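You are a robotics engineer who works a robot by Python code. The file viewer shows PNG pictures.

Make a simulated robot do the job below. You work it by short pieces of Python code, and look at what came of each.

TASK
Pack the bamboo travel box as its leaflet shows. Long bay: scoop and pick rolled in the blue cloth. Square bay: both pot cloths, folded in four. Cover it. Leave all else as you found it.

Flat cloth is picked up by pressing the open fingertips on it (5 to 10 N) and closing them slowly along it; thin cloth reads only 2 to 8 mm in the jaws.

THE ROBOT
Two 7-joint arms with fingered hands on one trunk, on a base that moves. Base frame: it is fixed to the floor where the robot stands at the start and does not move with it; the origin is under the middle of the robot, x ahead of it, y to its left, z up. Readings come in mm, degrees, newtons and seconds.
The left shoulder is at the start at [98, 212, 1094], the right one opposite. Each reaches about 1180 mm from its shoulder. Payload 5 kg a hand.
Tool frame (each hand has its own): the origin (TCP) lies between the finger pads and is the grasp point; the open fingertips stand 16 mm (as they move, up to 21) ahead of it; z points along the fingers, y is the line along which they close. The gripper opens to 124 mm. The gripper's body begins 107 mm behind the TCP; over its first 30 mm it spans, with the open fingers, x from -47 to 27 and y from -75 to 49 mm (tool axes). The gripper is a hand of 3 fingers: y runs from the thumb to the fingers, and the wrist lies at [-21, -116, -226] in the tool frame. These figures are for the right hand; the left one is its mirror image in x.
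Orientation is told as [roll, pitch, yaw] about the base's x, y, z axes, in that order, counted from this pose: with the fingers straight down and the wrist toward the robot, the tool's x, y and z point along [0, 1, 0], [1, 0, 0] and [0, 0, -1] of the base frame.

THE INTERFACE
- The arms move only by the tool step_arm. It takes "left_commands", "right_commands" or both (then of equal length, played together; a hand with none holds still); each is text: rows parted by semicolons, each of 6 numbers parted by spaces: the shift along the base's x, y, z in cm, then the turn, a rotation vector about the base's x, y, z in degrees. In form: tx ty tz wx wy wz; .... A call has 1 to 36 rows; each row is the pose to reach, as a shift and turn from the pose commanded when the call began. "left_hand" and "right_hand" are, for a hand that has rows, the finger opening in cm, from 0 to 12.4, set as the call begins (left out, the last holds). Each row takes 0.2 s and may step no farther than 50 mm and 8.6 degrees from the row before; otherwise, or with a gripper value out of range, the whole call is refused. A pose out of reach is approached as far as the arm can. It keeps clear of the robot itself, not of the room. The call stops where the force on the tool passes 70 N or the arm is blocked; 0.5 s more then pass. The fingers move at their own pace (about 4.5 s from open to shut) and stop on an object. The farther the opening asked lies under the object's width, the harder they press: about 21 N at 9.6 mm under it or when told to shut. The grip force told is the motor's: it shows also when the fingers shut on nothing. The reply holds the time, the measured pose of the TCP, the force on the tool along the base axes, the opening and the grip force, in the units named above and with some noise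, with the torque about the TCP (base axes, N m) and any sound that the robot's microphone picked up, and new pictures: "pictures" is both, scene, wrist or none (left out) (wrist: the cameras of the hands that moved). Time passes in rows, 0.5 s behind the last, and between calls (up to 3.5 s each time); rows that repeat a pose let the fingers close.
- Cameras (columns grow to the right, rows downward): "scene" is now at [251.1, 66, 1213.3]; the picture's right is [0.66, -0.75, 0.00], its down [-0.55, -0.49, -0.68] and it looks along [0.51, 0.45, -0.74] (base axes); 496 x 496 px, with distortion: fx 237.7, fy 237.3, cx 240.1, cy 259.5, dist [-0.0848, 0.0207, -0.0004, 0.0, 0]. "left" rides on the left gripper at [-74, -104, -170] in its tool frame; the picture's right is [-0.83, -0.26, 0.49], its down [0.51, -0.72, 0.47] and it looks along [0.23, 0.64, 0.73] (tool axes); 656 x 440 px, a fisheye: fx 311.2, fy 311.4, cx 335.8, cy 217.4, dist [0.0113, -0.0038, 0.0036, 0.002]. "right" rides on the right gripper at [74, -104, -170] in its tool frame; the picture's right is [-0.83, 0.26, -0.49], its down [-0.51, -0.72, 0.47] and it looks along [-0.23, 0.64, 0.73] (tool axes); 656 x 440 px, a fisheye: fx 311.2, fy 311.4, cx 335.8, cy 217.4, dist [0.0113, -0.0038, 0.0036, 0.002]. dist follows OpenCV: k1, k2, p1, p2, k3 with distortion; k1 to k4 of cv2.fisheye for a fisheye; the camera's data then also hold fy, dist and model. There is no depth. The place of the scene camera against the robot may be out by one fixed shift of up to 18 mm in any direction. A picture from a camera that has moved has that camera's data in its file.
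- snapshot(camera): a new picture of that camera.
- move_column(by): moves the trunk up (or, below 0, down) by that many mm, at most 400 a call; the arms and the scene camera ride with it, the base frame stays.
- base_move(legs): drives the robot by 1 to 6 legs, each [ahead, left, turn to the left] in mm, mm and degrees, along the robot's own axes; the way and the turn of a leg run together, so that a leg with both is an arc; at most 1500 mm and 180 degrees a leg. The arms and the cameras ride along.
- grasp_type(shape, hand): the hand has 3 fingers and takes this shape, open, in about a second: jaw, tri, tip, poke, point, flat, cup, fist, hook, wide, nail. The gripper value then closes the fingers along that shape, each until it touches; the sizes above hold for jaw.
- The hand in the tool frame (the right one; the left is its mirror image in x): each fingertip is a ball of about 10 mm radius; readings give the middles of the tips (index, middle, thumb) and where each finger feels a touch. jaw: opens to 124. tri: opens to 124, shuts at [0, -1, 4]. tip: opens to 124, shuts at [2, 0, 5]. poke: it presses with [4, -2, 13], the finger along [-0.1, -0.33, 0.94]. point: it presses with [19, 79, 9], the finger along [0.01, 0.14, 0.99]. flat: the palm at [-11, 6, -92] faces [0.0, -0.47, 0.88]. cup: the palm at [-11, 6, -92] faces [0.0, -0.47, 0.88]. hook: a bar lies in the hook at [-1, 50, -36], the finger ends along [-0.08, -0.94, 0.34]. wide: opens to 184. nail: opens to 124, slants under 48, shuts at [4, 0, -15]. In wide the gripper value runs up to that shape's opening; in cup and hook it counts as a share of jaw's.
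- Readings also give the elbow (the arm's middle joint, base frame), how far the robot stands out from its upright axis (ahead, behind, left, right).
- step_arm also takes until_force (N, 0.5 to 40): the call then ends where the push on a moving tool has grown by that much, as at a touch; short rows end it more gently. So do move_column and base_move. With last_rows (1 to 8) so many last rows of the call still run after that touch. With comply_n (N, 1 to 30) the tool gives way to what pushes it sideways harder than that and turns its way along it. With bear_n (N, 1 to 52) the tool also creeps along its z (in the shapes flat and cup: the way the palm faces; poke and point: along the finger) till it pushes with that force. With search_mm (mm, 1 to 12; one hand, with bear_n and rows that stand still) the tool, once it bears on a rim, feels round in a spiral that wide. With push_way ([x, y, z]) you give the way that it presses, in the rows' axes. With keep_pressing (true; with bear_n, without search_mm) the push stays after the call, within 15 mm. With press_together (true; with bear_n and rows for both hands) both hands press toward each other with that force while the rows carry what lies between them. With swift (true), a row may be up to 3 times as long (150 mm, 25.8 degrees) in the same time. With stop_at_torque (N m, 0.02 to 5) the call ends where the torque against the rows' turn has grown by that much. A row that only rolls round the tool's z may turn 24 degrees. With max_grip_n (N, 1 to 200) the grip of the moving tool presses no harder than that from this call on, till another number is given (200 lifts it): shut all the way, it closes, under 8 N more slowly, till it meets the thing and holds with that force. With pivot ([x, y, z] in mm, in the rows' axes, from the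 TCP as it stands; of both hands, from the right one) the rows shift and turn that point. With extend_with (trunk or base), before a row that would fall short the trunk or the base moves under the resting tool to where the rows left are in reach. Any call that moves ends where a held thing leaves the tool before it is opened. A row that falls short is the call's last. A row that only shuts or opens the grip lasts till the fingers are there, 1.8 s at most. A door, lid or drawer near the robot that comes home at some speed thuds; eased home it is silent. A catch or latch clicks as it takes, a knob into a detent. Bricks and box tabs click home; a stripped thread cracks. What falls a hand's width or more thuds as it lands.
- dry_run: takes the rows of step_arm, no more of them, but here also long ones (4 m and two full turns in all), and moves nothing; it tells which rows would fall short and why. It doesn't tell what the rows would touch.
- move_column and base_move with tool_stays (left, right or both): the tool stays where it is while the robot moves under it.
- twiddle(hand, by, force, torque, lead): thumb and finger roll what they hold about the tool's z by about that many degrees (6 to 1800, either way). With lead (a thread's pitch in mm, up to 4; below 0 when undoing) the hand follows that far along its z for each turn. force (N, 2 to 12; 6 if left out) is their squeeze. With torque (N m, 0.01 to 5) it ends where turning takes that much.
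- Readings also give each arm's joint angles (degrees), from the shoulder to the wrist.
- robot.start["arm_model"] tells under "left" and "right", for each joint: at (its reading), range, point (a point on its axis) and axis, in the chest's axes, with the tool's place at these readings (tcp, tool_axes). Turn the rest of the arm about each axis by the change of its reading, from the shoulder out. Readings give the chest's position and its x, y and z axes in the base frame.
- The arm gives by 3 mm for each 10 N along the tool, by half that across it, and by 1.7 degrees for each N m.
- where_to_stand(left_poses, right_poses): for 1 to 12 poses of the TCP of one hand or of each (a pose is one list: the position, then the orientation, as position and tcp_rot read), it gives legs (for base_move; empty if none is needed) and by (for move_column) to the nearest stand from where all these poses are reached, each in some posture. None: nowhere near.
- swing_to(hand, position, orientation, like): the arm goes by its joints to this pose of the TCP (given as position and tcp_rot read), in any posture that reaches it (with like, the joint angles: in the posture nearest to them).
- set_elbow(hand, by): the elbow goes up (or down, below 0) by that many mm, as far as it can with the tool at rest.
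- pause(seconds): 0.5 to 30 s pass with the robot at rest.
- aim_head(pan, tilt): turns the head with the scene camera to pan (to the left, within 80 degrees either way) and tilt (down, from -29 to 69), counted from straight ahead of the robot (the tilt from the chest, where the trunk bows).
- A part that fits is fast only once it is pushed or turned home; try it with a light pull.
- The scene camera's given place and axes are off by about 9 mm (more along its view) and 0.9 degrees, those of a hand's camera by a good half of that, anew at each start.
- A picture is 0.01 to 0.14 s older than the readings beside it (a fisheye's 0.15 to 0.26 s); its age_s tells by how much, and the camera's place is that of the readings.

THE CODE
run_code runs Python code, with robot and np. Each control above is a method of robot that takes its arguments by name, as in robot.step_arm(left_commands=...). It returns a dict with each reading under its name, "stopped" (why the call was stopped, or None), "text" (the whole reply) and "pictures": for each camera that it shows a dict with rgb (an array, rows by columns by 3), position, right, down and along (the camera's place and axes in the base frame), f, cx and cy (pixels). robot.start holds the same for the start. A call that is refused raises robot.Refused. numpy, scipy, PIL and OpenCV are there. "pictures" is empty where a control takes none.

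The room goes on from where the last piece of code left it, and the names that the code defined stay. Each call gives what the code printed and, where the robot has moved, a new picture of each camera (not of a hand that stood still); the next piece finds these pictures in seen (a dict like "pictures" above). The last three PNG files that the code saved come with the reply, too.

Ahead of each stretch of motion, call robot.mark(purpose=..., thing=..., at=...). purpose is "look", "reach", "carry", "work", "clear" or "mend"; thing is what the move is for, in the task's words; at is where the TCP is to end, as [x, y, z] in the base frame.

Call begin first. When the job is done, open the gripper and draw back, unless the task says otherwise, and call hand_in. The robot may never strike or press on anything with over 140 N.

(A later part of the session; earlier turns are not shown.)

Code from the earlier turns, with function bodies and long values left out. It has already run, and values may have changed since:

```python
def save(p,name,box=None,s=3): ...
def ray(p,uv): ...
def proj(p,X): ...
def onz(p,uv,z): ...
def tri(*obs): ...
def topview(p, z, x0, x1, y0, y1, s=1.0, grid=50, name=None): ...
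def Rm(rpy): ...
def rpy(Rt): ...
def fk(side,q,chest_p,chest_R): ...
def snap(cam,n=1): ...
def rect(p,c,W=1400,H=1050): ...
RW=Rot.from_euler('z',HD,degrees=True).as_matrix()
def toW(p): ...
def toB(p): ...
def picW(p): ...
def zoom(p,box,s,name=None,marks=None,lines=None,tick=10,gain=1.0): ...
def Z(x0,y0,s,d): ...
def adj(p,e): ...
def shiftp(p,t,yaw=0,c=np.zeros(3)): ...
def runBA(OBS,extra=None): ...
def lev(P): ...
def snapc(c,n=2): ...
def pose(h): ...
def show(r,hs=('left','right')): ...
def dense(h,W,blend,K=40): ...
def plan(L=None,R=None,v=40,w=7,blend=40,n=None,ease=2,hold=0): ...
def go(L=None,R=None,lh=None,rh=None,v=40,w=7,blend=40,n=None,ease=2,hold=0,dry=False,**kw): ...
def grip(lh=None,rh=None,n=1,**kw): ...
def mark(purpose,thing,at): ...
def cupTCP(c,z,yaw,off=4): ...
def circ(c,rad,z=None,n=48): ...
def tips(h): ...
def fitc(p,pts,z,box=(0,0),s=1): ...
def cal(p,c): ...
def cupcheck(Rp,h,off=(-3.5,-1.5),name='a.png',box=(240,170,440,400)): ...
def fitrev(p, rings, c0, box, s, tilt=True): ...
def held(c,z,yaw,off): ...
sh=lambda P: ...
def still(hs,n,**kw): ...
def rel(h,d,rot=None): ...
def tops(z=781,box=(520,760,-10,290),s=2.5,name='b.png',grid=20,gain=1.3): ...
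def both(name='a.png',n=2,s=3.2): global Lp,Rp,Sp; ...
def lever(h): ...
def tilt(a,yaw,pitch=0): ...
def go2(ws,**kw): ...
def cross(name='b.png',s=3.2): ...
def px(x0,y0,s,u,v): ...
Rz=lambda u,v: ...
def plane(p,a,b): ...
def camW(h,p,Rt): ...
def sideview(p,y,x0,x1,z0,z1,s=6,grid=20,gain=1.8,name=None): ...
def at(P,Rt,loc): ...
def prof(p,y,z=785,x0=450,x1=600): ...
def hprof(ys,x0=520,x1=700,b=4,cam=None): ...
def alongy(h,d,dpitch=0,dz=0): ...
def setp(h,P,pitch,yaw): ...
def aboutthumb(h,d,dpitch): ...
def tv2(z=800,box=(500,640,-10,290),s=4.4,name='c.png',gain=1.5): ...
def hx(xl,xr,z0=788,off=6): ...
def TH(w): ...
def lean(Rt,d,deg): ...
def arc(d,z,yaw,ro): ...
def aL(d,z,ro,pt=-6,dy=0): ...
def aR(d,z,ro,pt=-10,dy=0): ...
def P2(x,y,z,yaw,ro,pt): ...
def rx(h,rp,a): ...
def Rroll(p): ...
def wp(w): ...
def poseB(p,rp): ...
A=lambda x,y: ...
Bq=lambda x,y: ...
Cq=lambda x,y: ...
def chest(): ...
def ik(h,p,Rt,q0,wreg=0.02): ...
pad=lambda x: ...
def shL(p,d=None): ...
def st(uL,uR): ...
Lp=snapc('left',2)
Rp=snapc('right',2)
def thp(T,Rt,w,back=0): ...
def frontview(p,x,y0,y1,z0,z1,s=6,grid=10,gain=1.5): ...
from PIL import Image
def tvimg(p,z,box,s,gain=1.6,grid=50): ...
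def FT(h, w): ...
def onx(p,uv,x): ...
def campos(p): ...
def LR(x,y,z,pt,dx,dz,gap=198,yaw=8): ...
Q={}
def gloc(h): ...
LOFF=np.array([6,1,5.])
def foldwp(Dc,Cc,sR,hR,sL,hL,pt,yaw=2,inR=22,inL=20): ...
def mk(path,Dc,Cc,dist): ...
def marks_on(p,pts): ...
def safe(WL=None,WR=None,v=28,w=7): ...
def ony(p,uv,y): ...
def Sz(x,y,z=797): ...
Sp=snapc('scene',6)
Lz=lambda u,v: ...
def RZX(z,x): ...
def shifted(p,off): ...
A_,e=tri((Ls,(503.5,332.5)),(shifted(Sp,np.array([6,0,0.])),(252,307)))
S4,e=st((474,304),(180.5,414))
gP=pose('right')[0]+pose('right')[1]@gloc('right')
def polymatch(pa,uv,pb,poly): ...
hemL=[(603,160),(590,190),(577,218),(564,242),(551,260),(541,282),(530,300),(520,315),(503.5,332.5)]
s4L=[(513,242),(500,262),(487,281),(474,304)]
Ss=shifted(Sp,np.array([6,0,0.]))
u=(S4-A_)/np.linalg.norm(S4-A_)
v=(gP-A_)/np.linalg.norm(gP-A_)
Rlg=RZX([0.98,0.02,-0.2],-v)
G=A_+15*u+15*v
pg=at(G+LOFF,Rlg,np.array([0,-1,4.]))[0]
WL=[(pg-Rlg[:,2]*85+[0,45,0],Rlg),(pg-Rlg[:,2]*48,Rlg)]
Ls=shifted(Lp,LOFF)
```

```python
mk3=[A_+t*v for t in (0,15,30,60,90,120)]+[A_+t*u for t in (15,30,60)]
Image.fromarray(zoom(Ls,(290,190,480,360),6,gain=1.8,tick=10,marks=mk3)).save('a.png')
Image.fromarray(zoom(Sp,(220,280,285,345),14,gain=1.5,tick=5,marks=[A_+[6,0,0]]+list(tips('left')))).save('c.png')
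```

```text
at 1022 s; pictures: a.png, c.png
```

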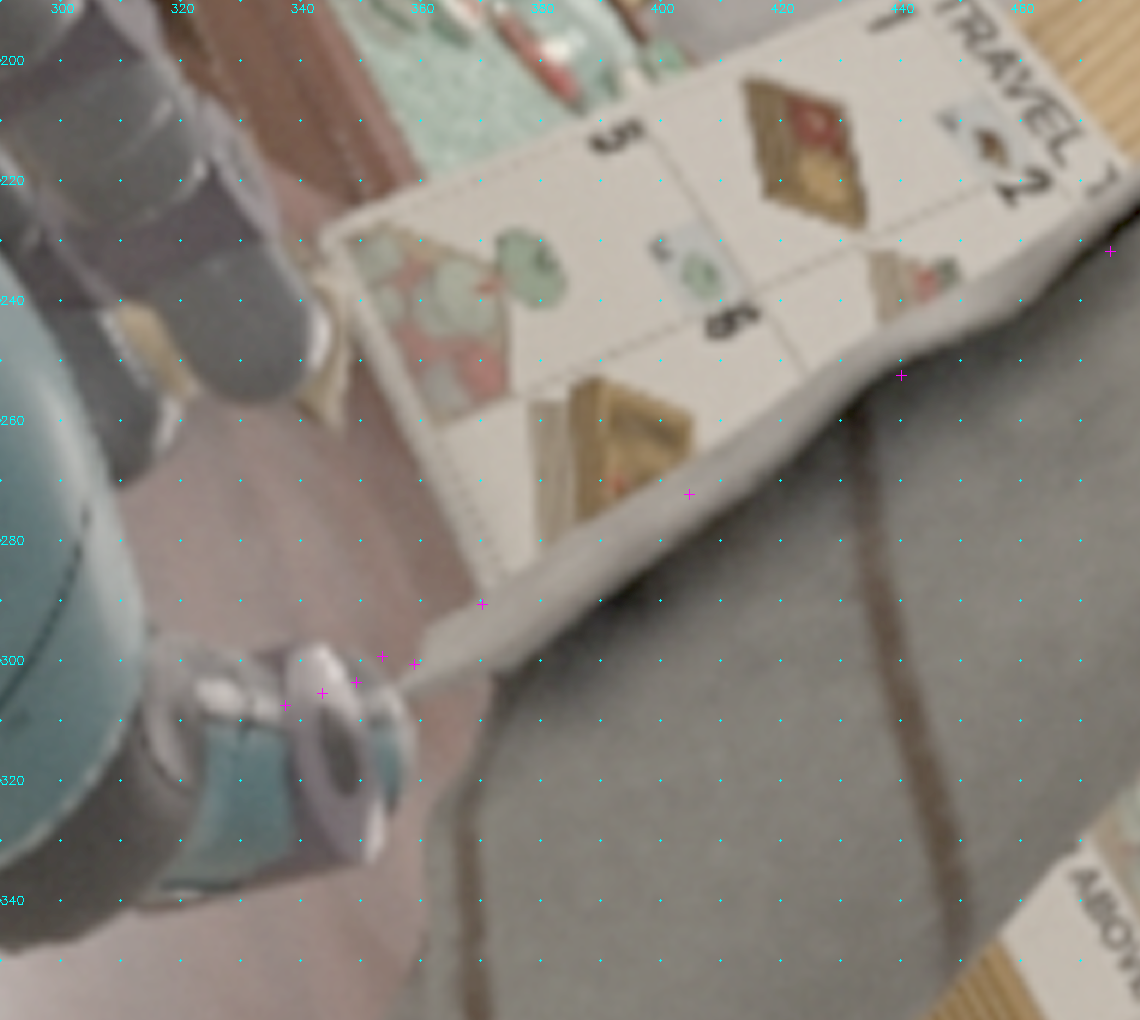

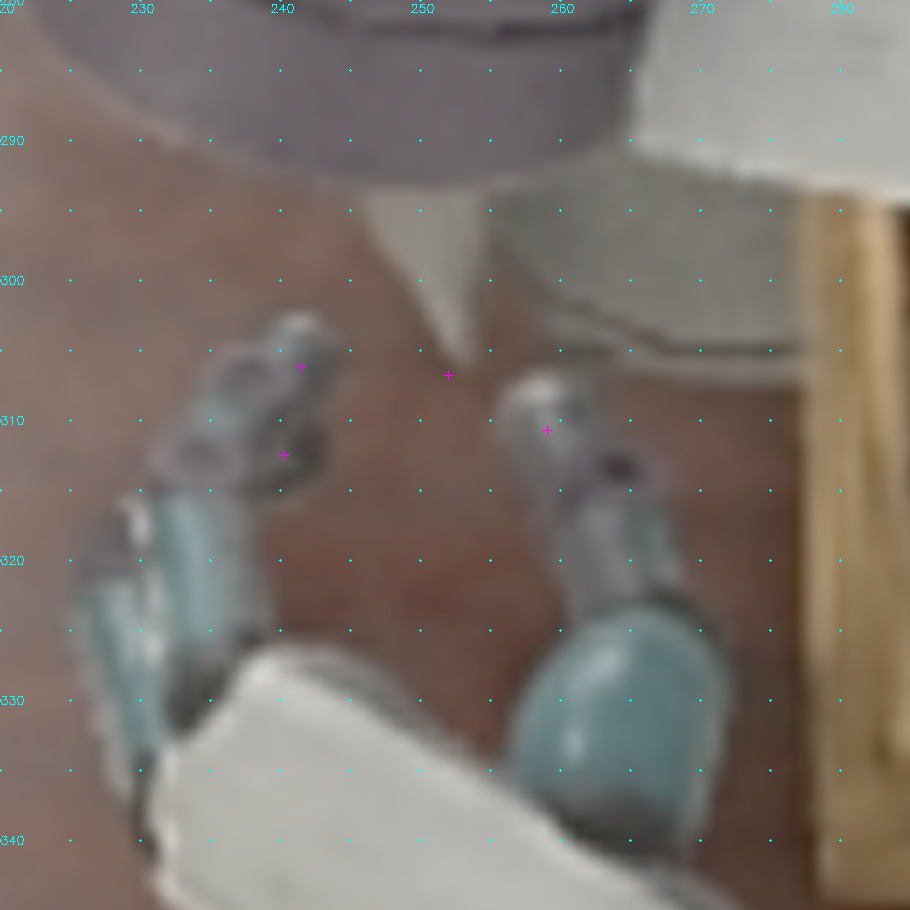

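```python
pg2=pg+Rlg[:,2]*2+[0,-2,0]
r=go(L=[(pg2,Rlg)],n=6,ease=1)
Image.fromarray(zoom(snapc('left',1),(280,190,480,370),5.5,gain=1.8,tick=10)).save('b.png')
r=still(['left'],7,lh=0,max_grip_n=16)
both('a.png',2)
Image.fromarray(zoom(Lp,(280,190,480,370),5.5,gain=1.8,tick=10)).save('a.png')
Image.fromarray(zoom(Sp,(220,270,285,335),14,gain=1.5,tick=5)).save('c.png')
```

```text
L p [503.5  87.8 924.6] rpy [-78.5  -3.7  90.5] F [1.3 0.5 0.8] T [-9. 14. -8.] w 35.4 g 0.0 elb [-50. 262. 895.]
t 1023.2 stopped: None ["left joints allow a turn about the tool's z of: [310.0, -20.0]"]
L p [503.2  87.7 925. ] rpy [-78.5  -3.7  90.5] F [1.2 0.5 0.9] T [-9. 15. -7.] w 0.0 g 16.5 elb [-50. 263. 895.]
t 1027.5 stopped: None ["left joints allow a turn about the tool's z of: [310.0, -20.0]"]
at 1029 s; pictures: scene, left, b.png, a.png, c.png
```

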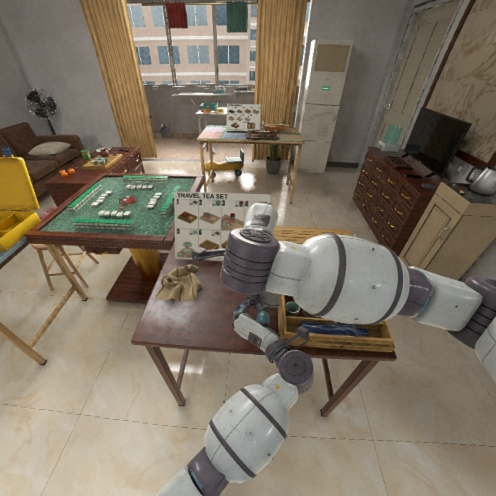

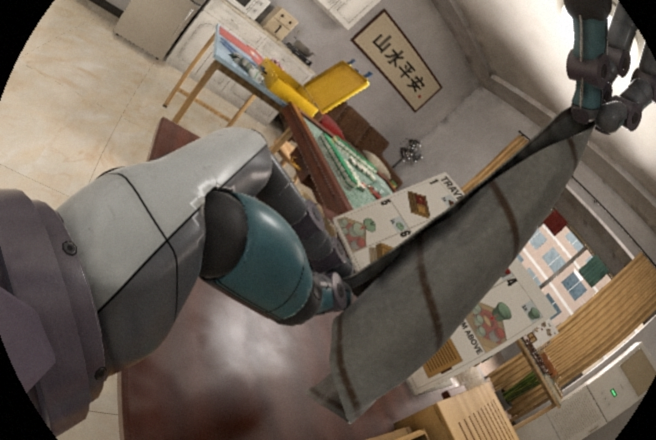

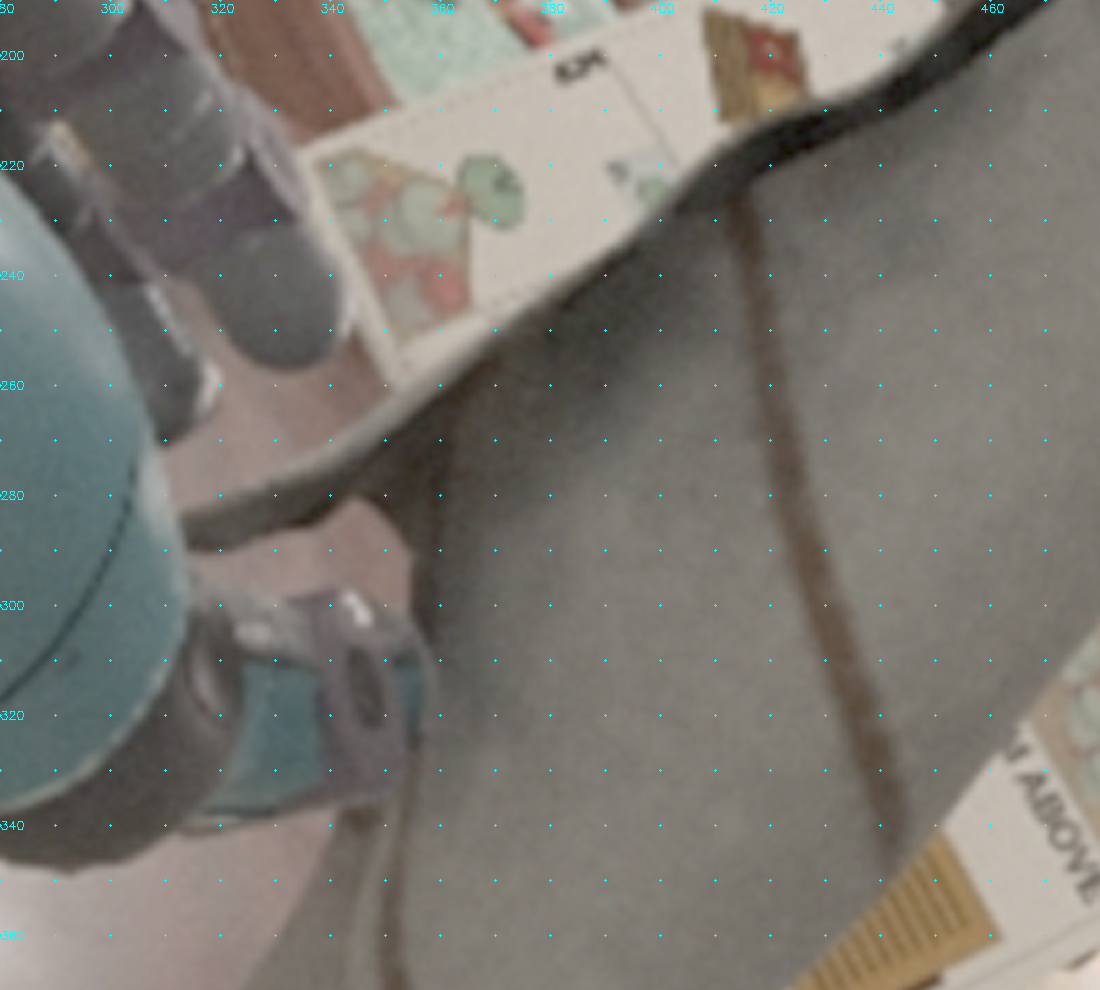

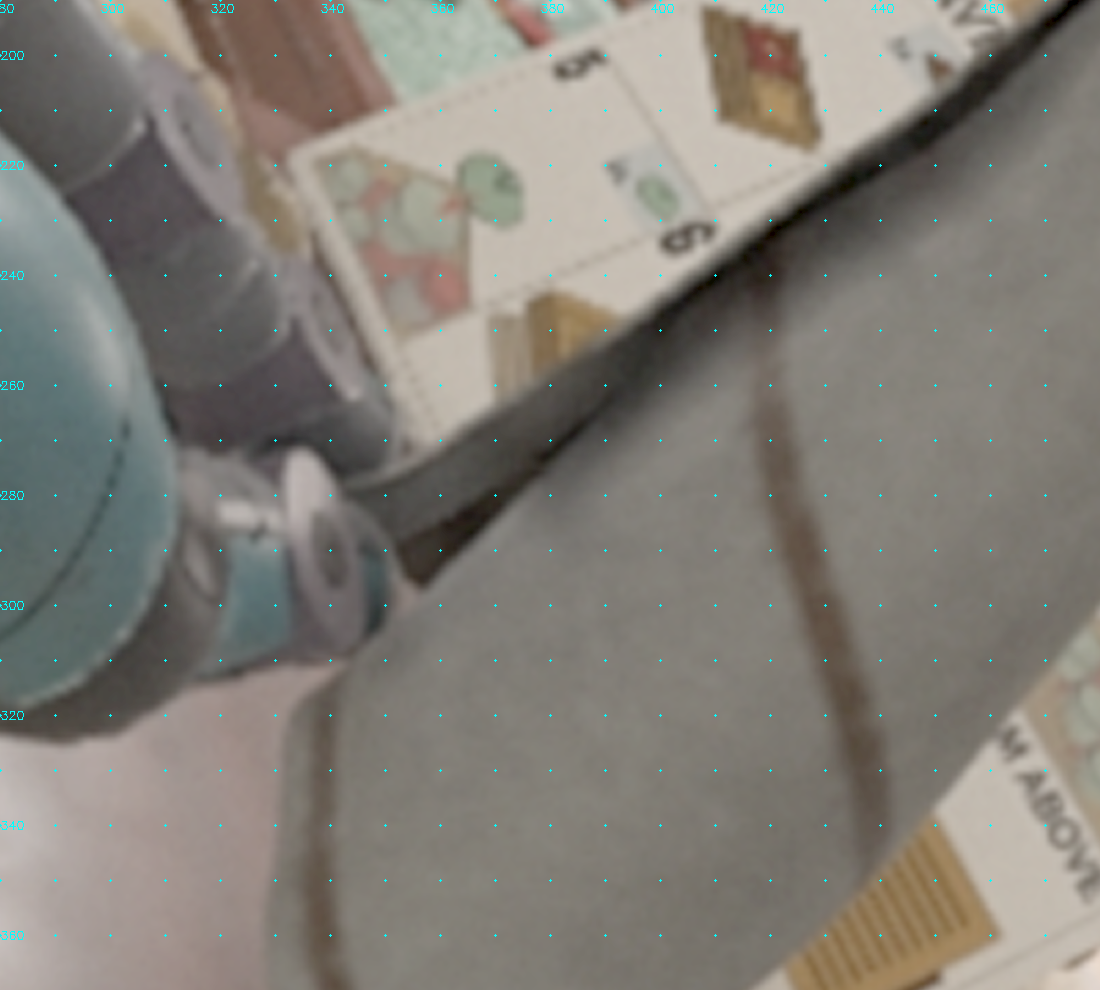

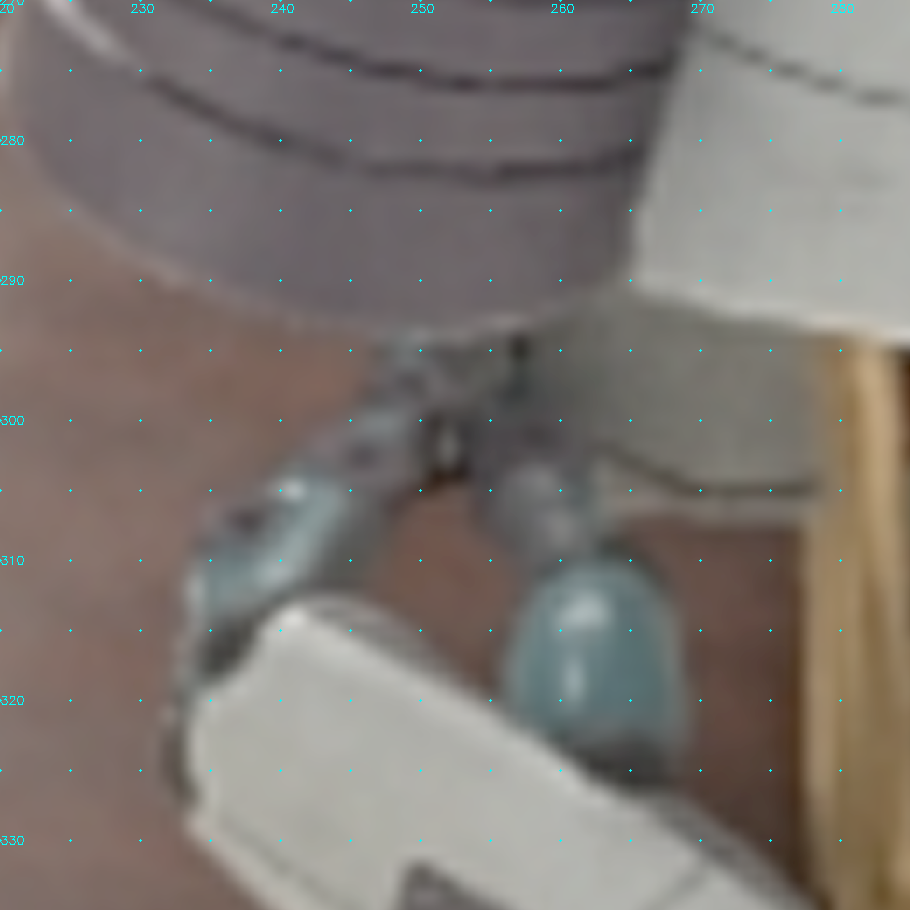

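```python
from scipy.spatial.transform import Rotation as Rot, Slerp
def sl(Ra,Rb,t): return Slerp([0,1],Rot.from_matrix([Ra,Rb]))(t).as_matrix()
gl,gr=gloc('left'),gloc('right')
pl,Rl0=pose('left'); pr,Rr0=pose('right')
gA=pl+Rl0@gl-LOFF; gP=pr+Rr0@gr; print(gA,gP,np.linalg.norm(gA-gP))
Rle=Rm([0,-38,-6]); Rre=Rm([0,-38,6])
seq=[((520,42,1135),(497,150,955),0.3),((490,40,1105),(475,215,990),0.6),((430,42,1040),(425,252,1000),0.9),((368,42,965),(368,257,965),1)]
WL=[at(np.array(a,float)+LOFF,sl(Rl0,Rle,t),gl) for p_,a,t in seq]; WR=[at(np.array(p_,float),sl(Rr0,Rre,t),gr) for p_,a,t in seq]
print([round(np.linalg.norm(np.subtract(p_,a))) for p_,a,t in seq])
print(safe(WL,WR,18,6))
```

```text
[501.3  81.6 917.3] [ 530.6   68.  1137.3] 222.37759852497462
[211, 210, 214, 215]
True
at 1029 s; pictures: scene
```

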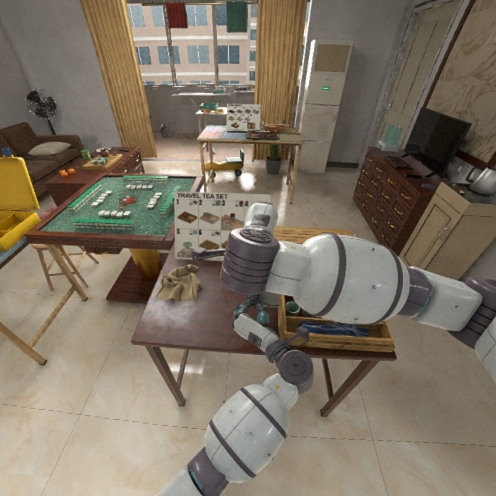

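```python
def rows_W(h,txt):
    p0,R0_=pose(h); out=[]
    for row in txt.split(';'):
        if not row.strip(): continue
        a=np.array(row.split(),float)
        out.append((p0+RW.T@(a[:3]*10) if False else a[:3]*10,a[3:]))
    return out
def pinch_dist(WL,WR,v,w):
    kw=plan(WL,WR,v,w); res={}
    for h,g in (('left',gl),('right',gr)):
        p0,R0_=pose(h); pb=toB(p0); M=np.column_stack([toW(pb+e)-p0 for e in np.eye(3)])
        res[h]=np.array([p0+M@t+Rot.from_rotvec(np.radians(M@wv)).as_matrix()@R0_@g for t,wv in rows_W(h,kw[h+'_commands'])])
    return np.linalg.norm(res['left']-LOFF-res['right'],axis=1),res
dd,res=pinch_dist(WL,WR,18,6); print(np.round(dd)); print(res['left'][-1],res['right'][-1])
```

```text
[221. 216. 212. 210. 208. 207. 206. 205. 205. 206. 206. 207. 207. 208. 209. 211. 212. 213. 213. 214. 214. 215. 215.]
[374. 258. 970.] [368.  42. 965.]
at 1029 s; pictures: none, as the robot has not moved
```

```python
mark('work','grey pot cloth',WR[-1][0])
r=go(L=WL,R=WR,v=18,w=6,hold=1)
robot.pause(seconds=1.5)
both('a.png',1)
Image.fromarray(zoom(Lp,(300,100,640,440),3.2,gain=1.8,tick=10)).save('a.png')
Image.fromarray(zoom(Rp,(20,60,360,440),3,gain=2.0,tick=10)).save('b.png')
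```

```text
L p [374.8 256.6 976.7] rpy [ -0.1 -37.9  -6. ] F [0.8 0.4 0.8] T [ -2.  21. -15.] w 0.0 g 15.9 elb [ -57.  693. 1113.]
R p [366.5  43.4 967.2] rpy [  0.3 -38.1   5.6] F [ 1.1 -1.  -0.9] T [ 6. -1. 27.] w 0.0 g 15.9 elb [ 152. -444. 1107.]
t 1033.7 stopped: None ["left joints allow a turn about the tool's z of: [300.0, -110.0]", "right joints allow a turn about the tool's z of: [100.0, -320.0]"]
at 1035 s; pictures: scene, right, left, a.png, b.png
```

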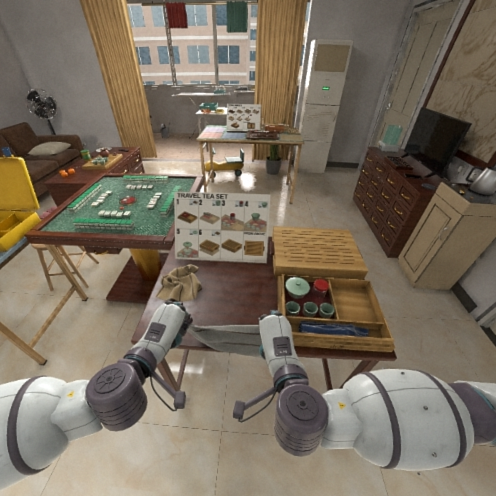

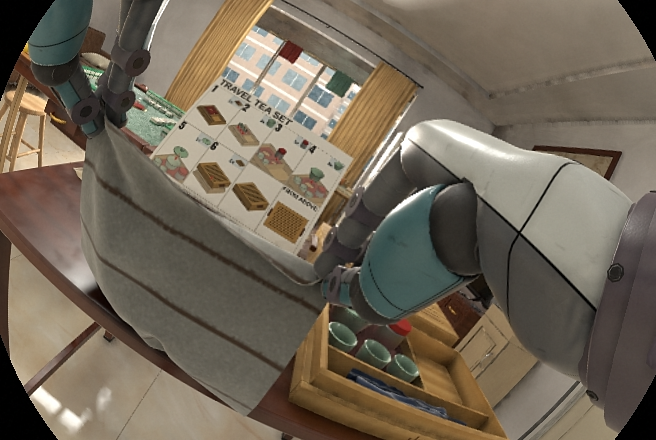

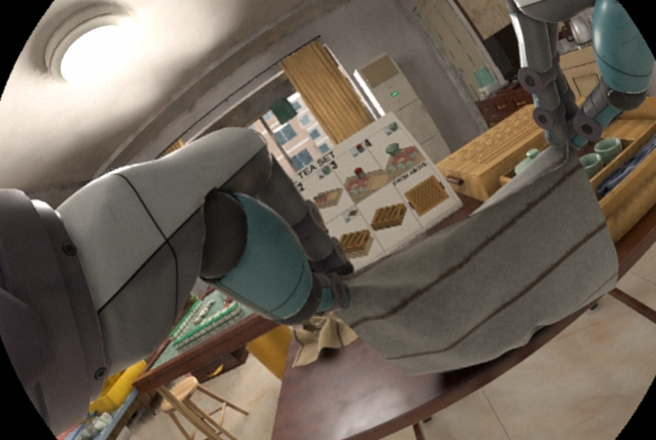

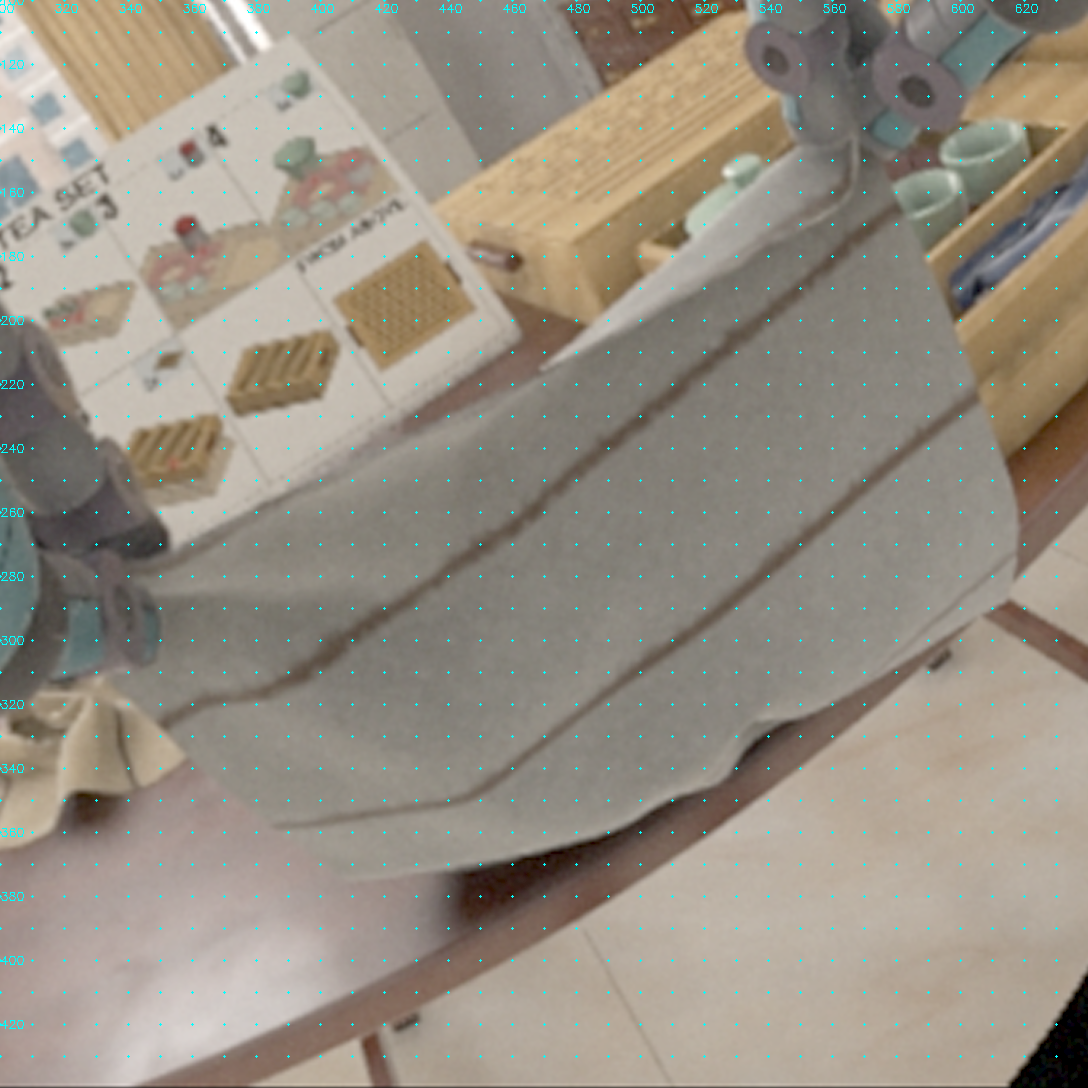

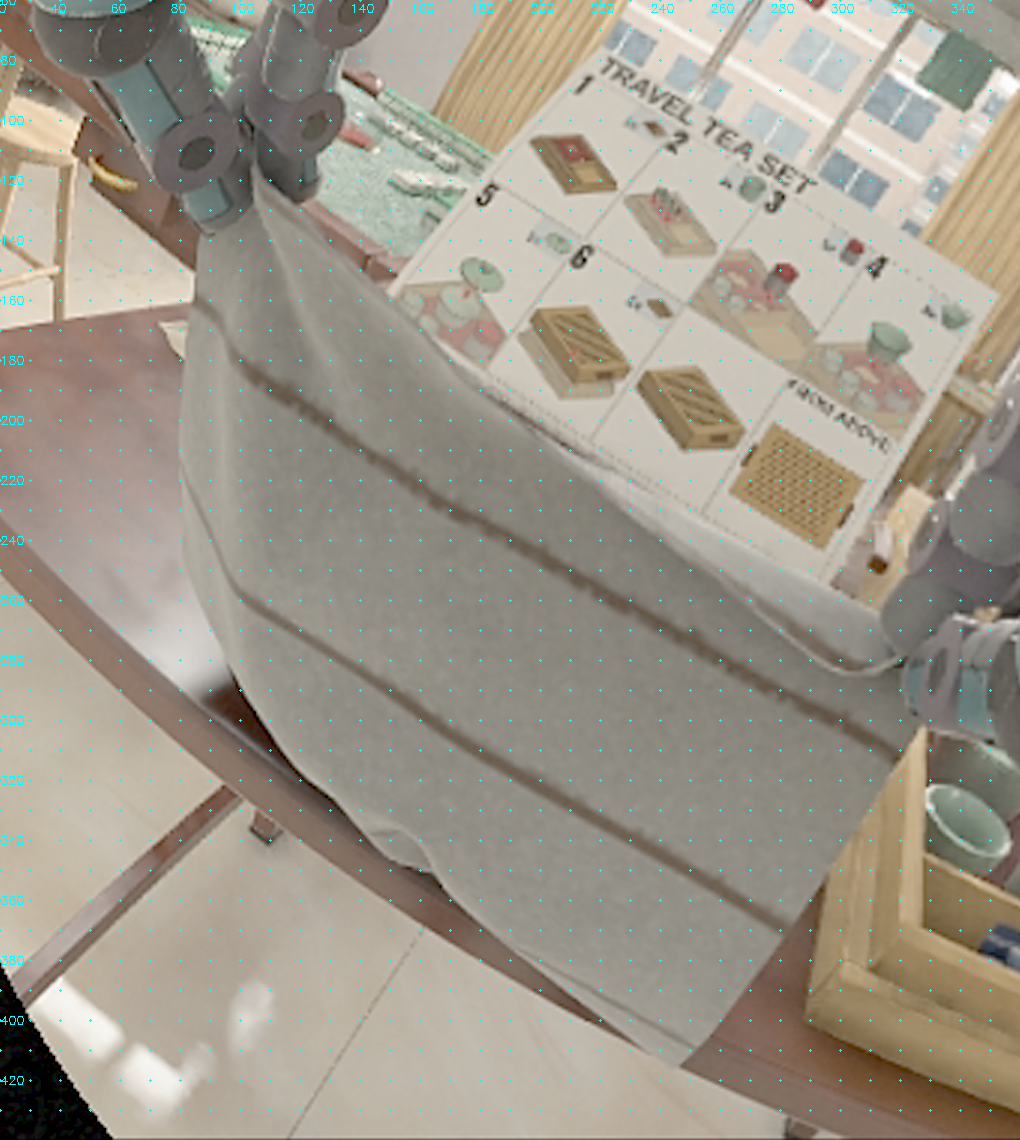

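```python
gl,gr=gloc('left'),gloc('right')
def pair(x,z,pt,y0=40,d=220,dx=0,dz=0,yaw=6):
    return at(np.array([x+dx,y0+d,z+dz])+LOFF,Rm([0,pt,-yaw]),gl), at(np.array([x,y0,z],float),Rm([0,pt,yaw]),gr)
for x,z,pt in [(310,935,-36),(300,925,-36),(320,945,-40)]:
    a,b=pair(x,z,pt); print(x,z,pt,safe([a],[b],15))
```

```text
310 935 -36 True
300 925 -36 True
320 945 -40 True
at 1035 s; pictures: scene
```

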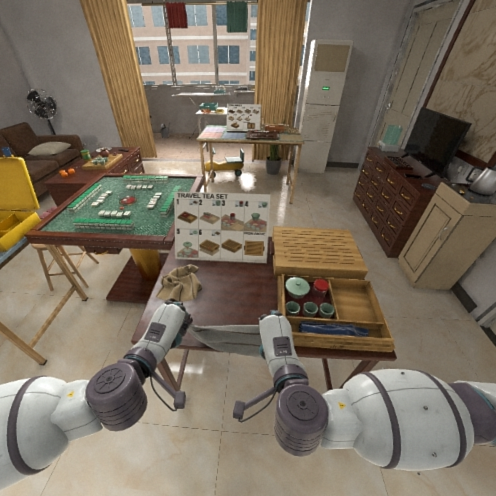

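```python
a1,b1=pair(325,965,-40,d=217); a,b=pair(300,940,-38,d=219)
mark('work','grey pot cloth',b[0])
if safe([a1,a],[b1,b],15):
    r=go(L=[a1,a],R=[b1,b],v=14,hold=1)
    robot.pause(seconds=3)
both('a.png',1)
Image.fromarray(zoom(Lp,(300,100,640,440),3.2,gain=1.8,tick=10)).save('a.png')
Image.fromarray(zoom(Rp,(20,60,360,440),3,gain=2.0,tick=10)).save('b.png')
```

```text
L p [307.5 257.8 950.8] rpy [  0.1 -38.2  -6.1] F [1.  0.2 0.8] T [ -1.  21. -14.] w 0.0 g 16.2 elb [ -97.  704. 1125.]
R p [299.   43.  943.1] rpy [  0.2 -37.9   6.2] F [ 1.  -0.7 -0.9] T [ 7. -1. 21.] w 0.0 g 16.6 elb [ 125. -443. 1082.]
t 1037.2 stopped: None ["left joints allow a turn about the tool's z of: [280.0, -110.0]", "right joints allow a turn about the tool's z of: [90.0, -300.0]"]
at 1041 s; pictures: scene, right, left, a.png, b.png
```

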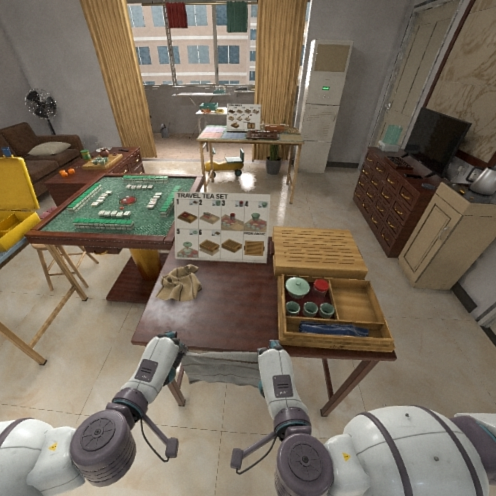

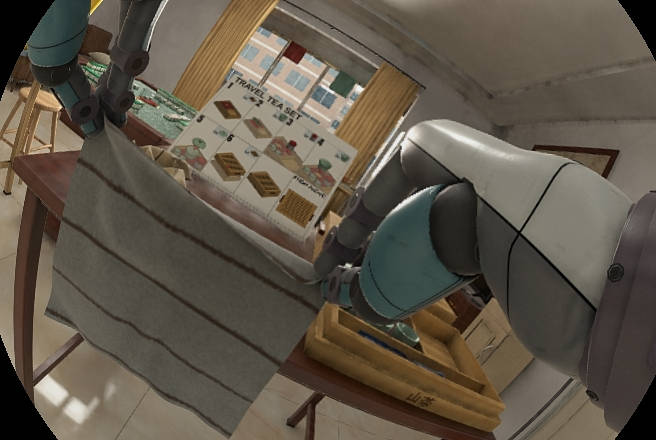

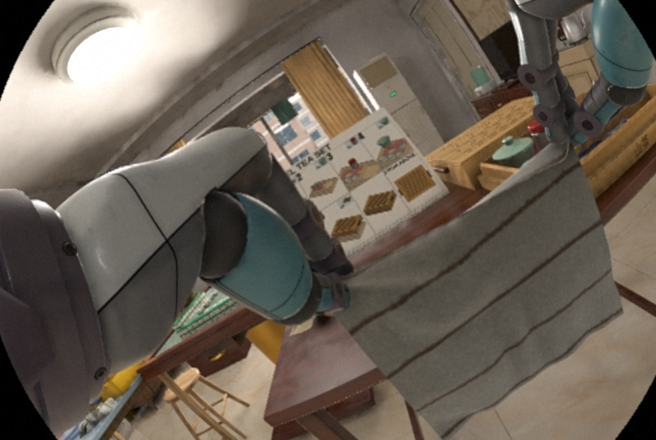

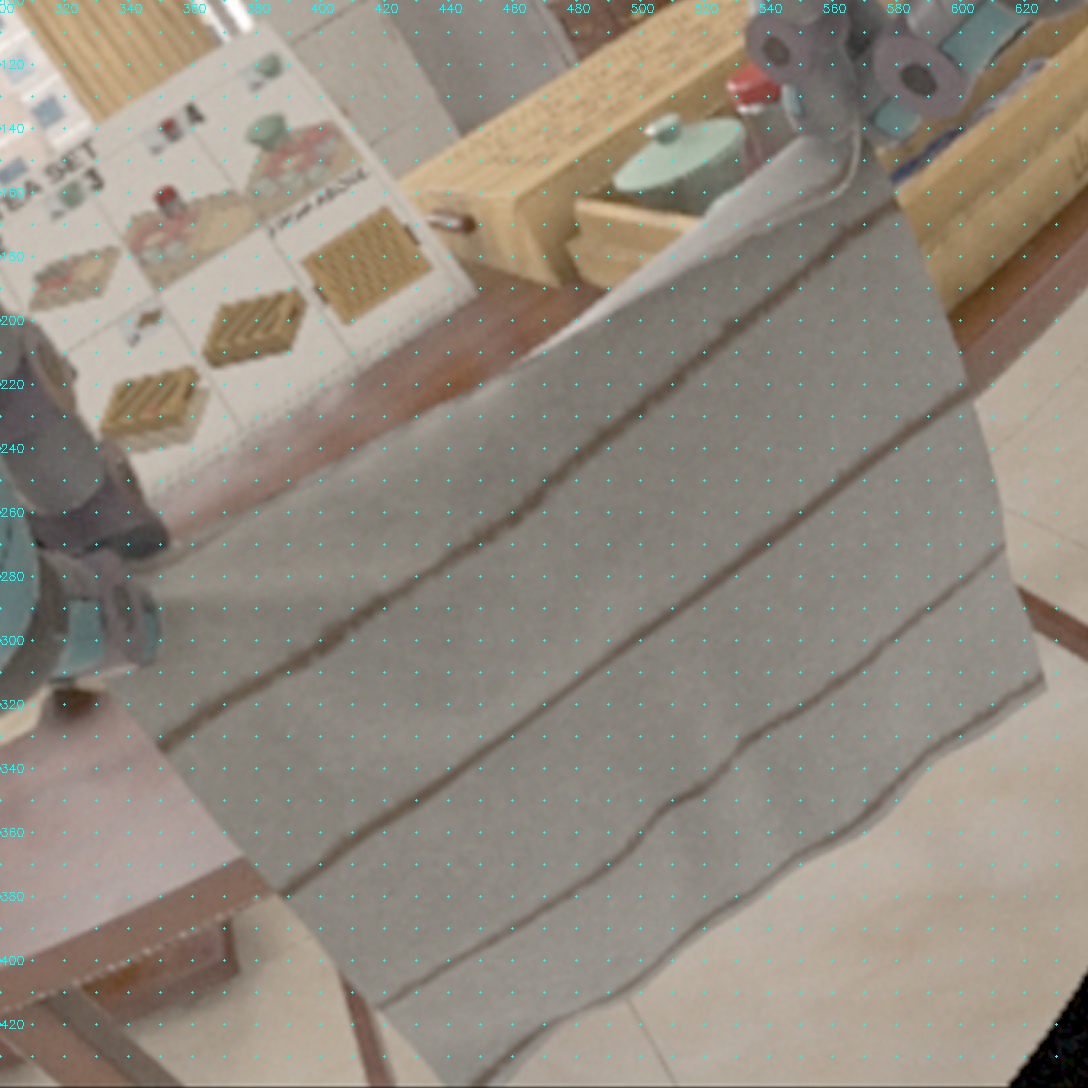

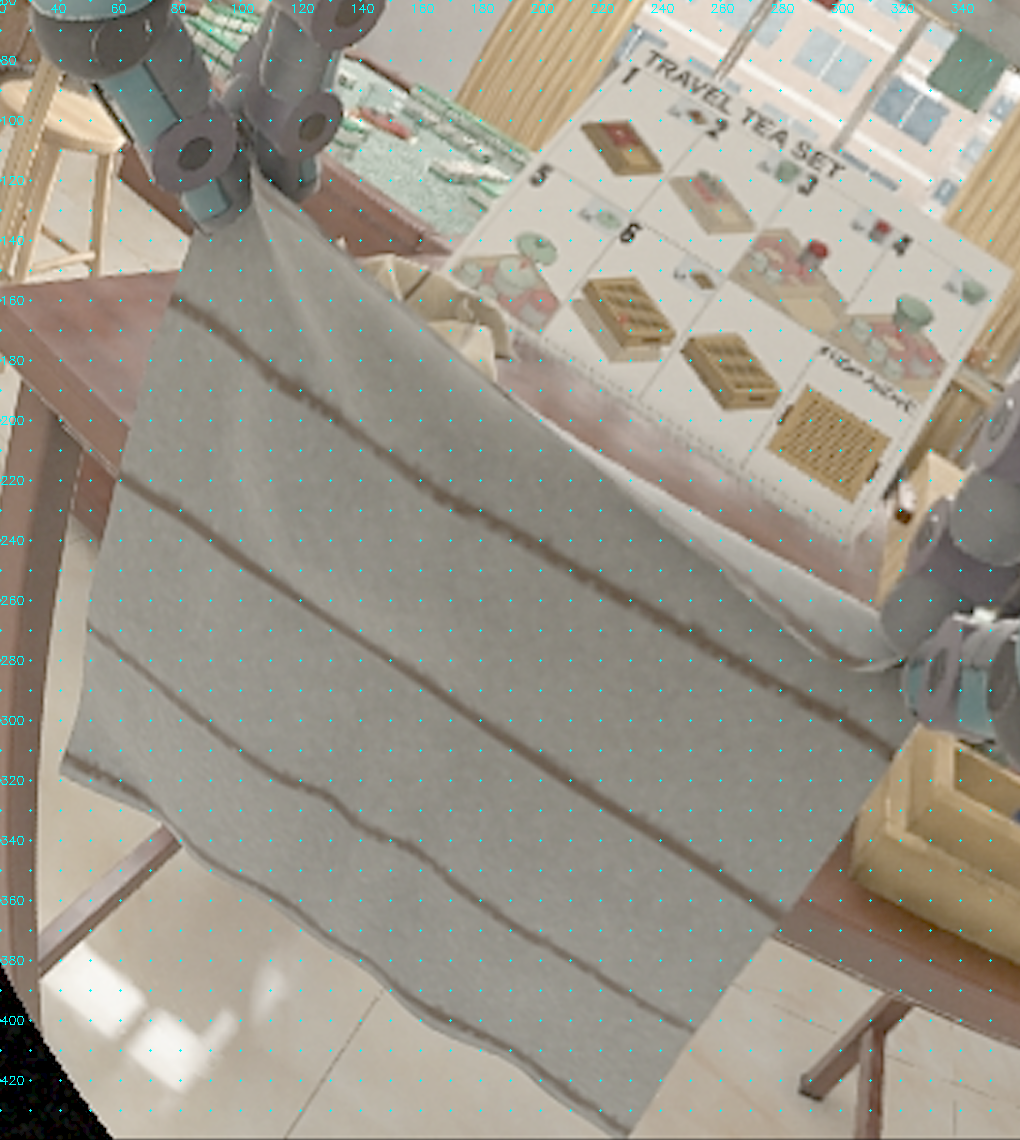

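```python
pts={'R2':((580.5,164),(317.5,311)),'R3':((602.5,221.5),(280.5,366.5)),'R4':((613.5,271),(250.5,404)),'D':((626,315),(228,440)),
     'L2':((349.5,333.5),(77.5,159)),'L3':((387.5,380),(60.5,219)),'L4':((419,415.5),(49.5,268))}
for k,(a,b) in pts.items():
    Q[k],e=st(a,b); print(k,Q[k],e)
def depths():
    gR=pose('right')[0]+pose('right')[1]@gloc('right'); gL=pose('left')[0]+pose('left')[1]@gloc('left')-LOFF
    u=Q['L2']-Q['R2']; print('width',np.linalg.norm(u),'pinch dist',np.linalg.norm(gL-gR)); u=u/np.linalg.norm(u)
    for g,k in((gR,'R2'),(gL,'L2')):
        d=g-Q[k]; print(g,'lateral',round(d@u,1),'along',round(np.linalg.norm(d-(d@u)*u),1))
depths()
```

```text
R2 [310.6  37.3 904.1] [0.8 0.8]
R3 [305.5  35.4 844.6] [0.7 0.7]
R4 [303.3  36.1 787.1] [0.8 0.8]
D [296.2  32.3 724.5] [0.5 0.5]
L2 [297.7 267.8 901.4] [1. 1.]
L3 [298.3 267.9 842.4] [0.5 0.5]
L4 [292.6 265.  789.7] [0.8 0.8]
width 230.8764821284316 pinch dist 218.67822645693747
[300.   40.5 940.4] lateral 3.4 along 37.8
[300.5 259.2 939.7] lateral -9.2 along 38.3
at 1041 s; pictures: none, as the robot has not moved
```

```python
seq=[(335,900,-28),(395,875,-15),(480,866,-6),(570,866,0),(662,874,0)]
WL=[pair(x,z,pt,y0=38,d=218)[0] for x,z,pt in seq]; WR=[pair(x,z,pt,y0=38,d=218)[1] for x,z,pt in seq]
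print(np.round(pinch_dist(WL,WR,14,7)[0]))
mark('work','grey pot cloth',WR[-1][0])
if safe(WL,WR,14):
    r=go(L=WL,R=WR,v=14,hold=1)
both('a.png',2)
Image.fromarray(zoom(Lp,(300,60,656,440),3,gain=1.8,tick=10)).save('a.png')
Image.fromarray(zoom(Rp,(0,100,356,440),3,gain=2.0,tick=10)).save('b.png')
Image.fromarray(tvimg(Sp,781,(380,700,-10,340),3.2,grid=20,gain=1.5)).save('c.png')
```

```text
[219. 219. 218. 218. 218. 218. 218. 218. 218. 218. 218. 218. 218. 218. 218. 218. 218. 218. 218. 218. 218. 218. 218. 218. 218. 218. 218. 218. 218. 218.]
L p [672.3 253.2 883.2] rpy [ 0.1  0.2 -6.4] F [ 0.8 -0.3 -0.5] T [-9.  8. -3.] w 0.0 g 15.6 elb [ 203.  548. 1101.]
R p [663.2  40.  875.8] rpy [-0.2  0.2  6.1] F [ 0.7  0.8 -0.1] T [-0.  8.  4.] w 0.0 g 16.7 elb [ 289. -340. 1182.]
t 1047.3 stopped: None ["left joints allow a turn about the tool's z of: [140.0, -90.0]", "right joints allow a turn about the tool's z of: [150.0, -140.0]"]
at 1047 s; pictures: scene, right, left, a.png, b.png, c.png
```

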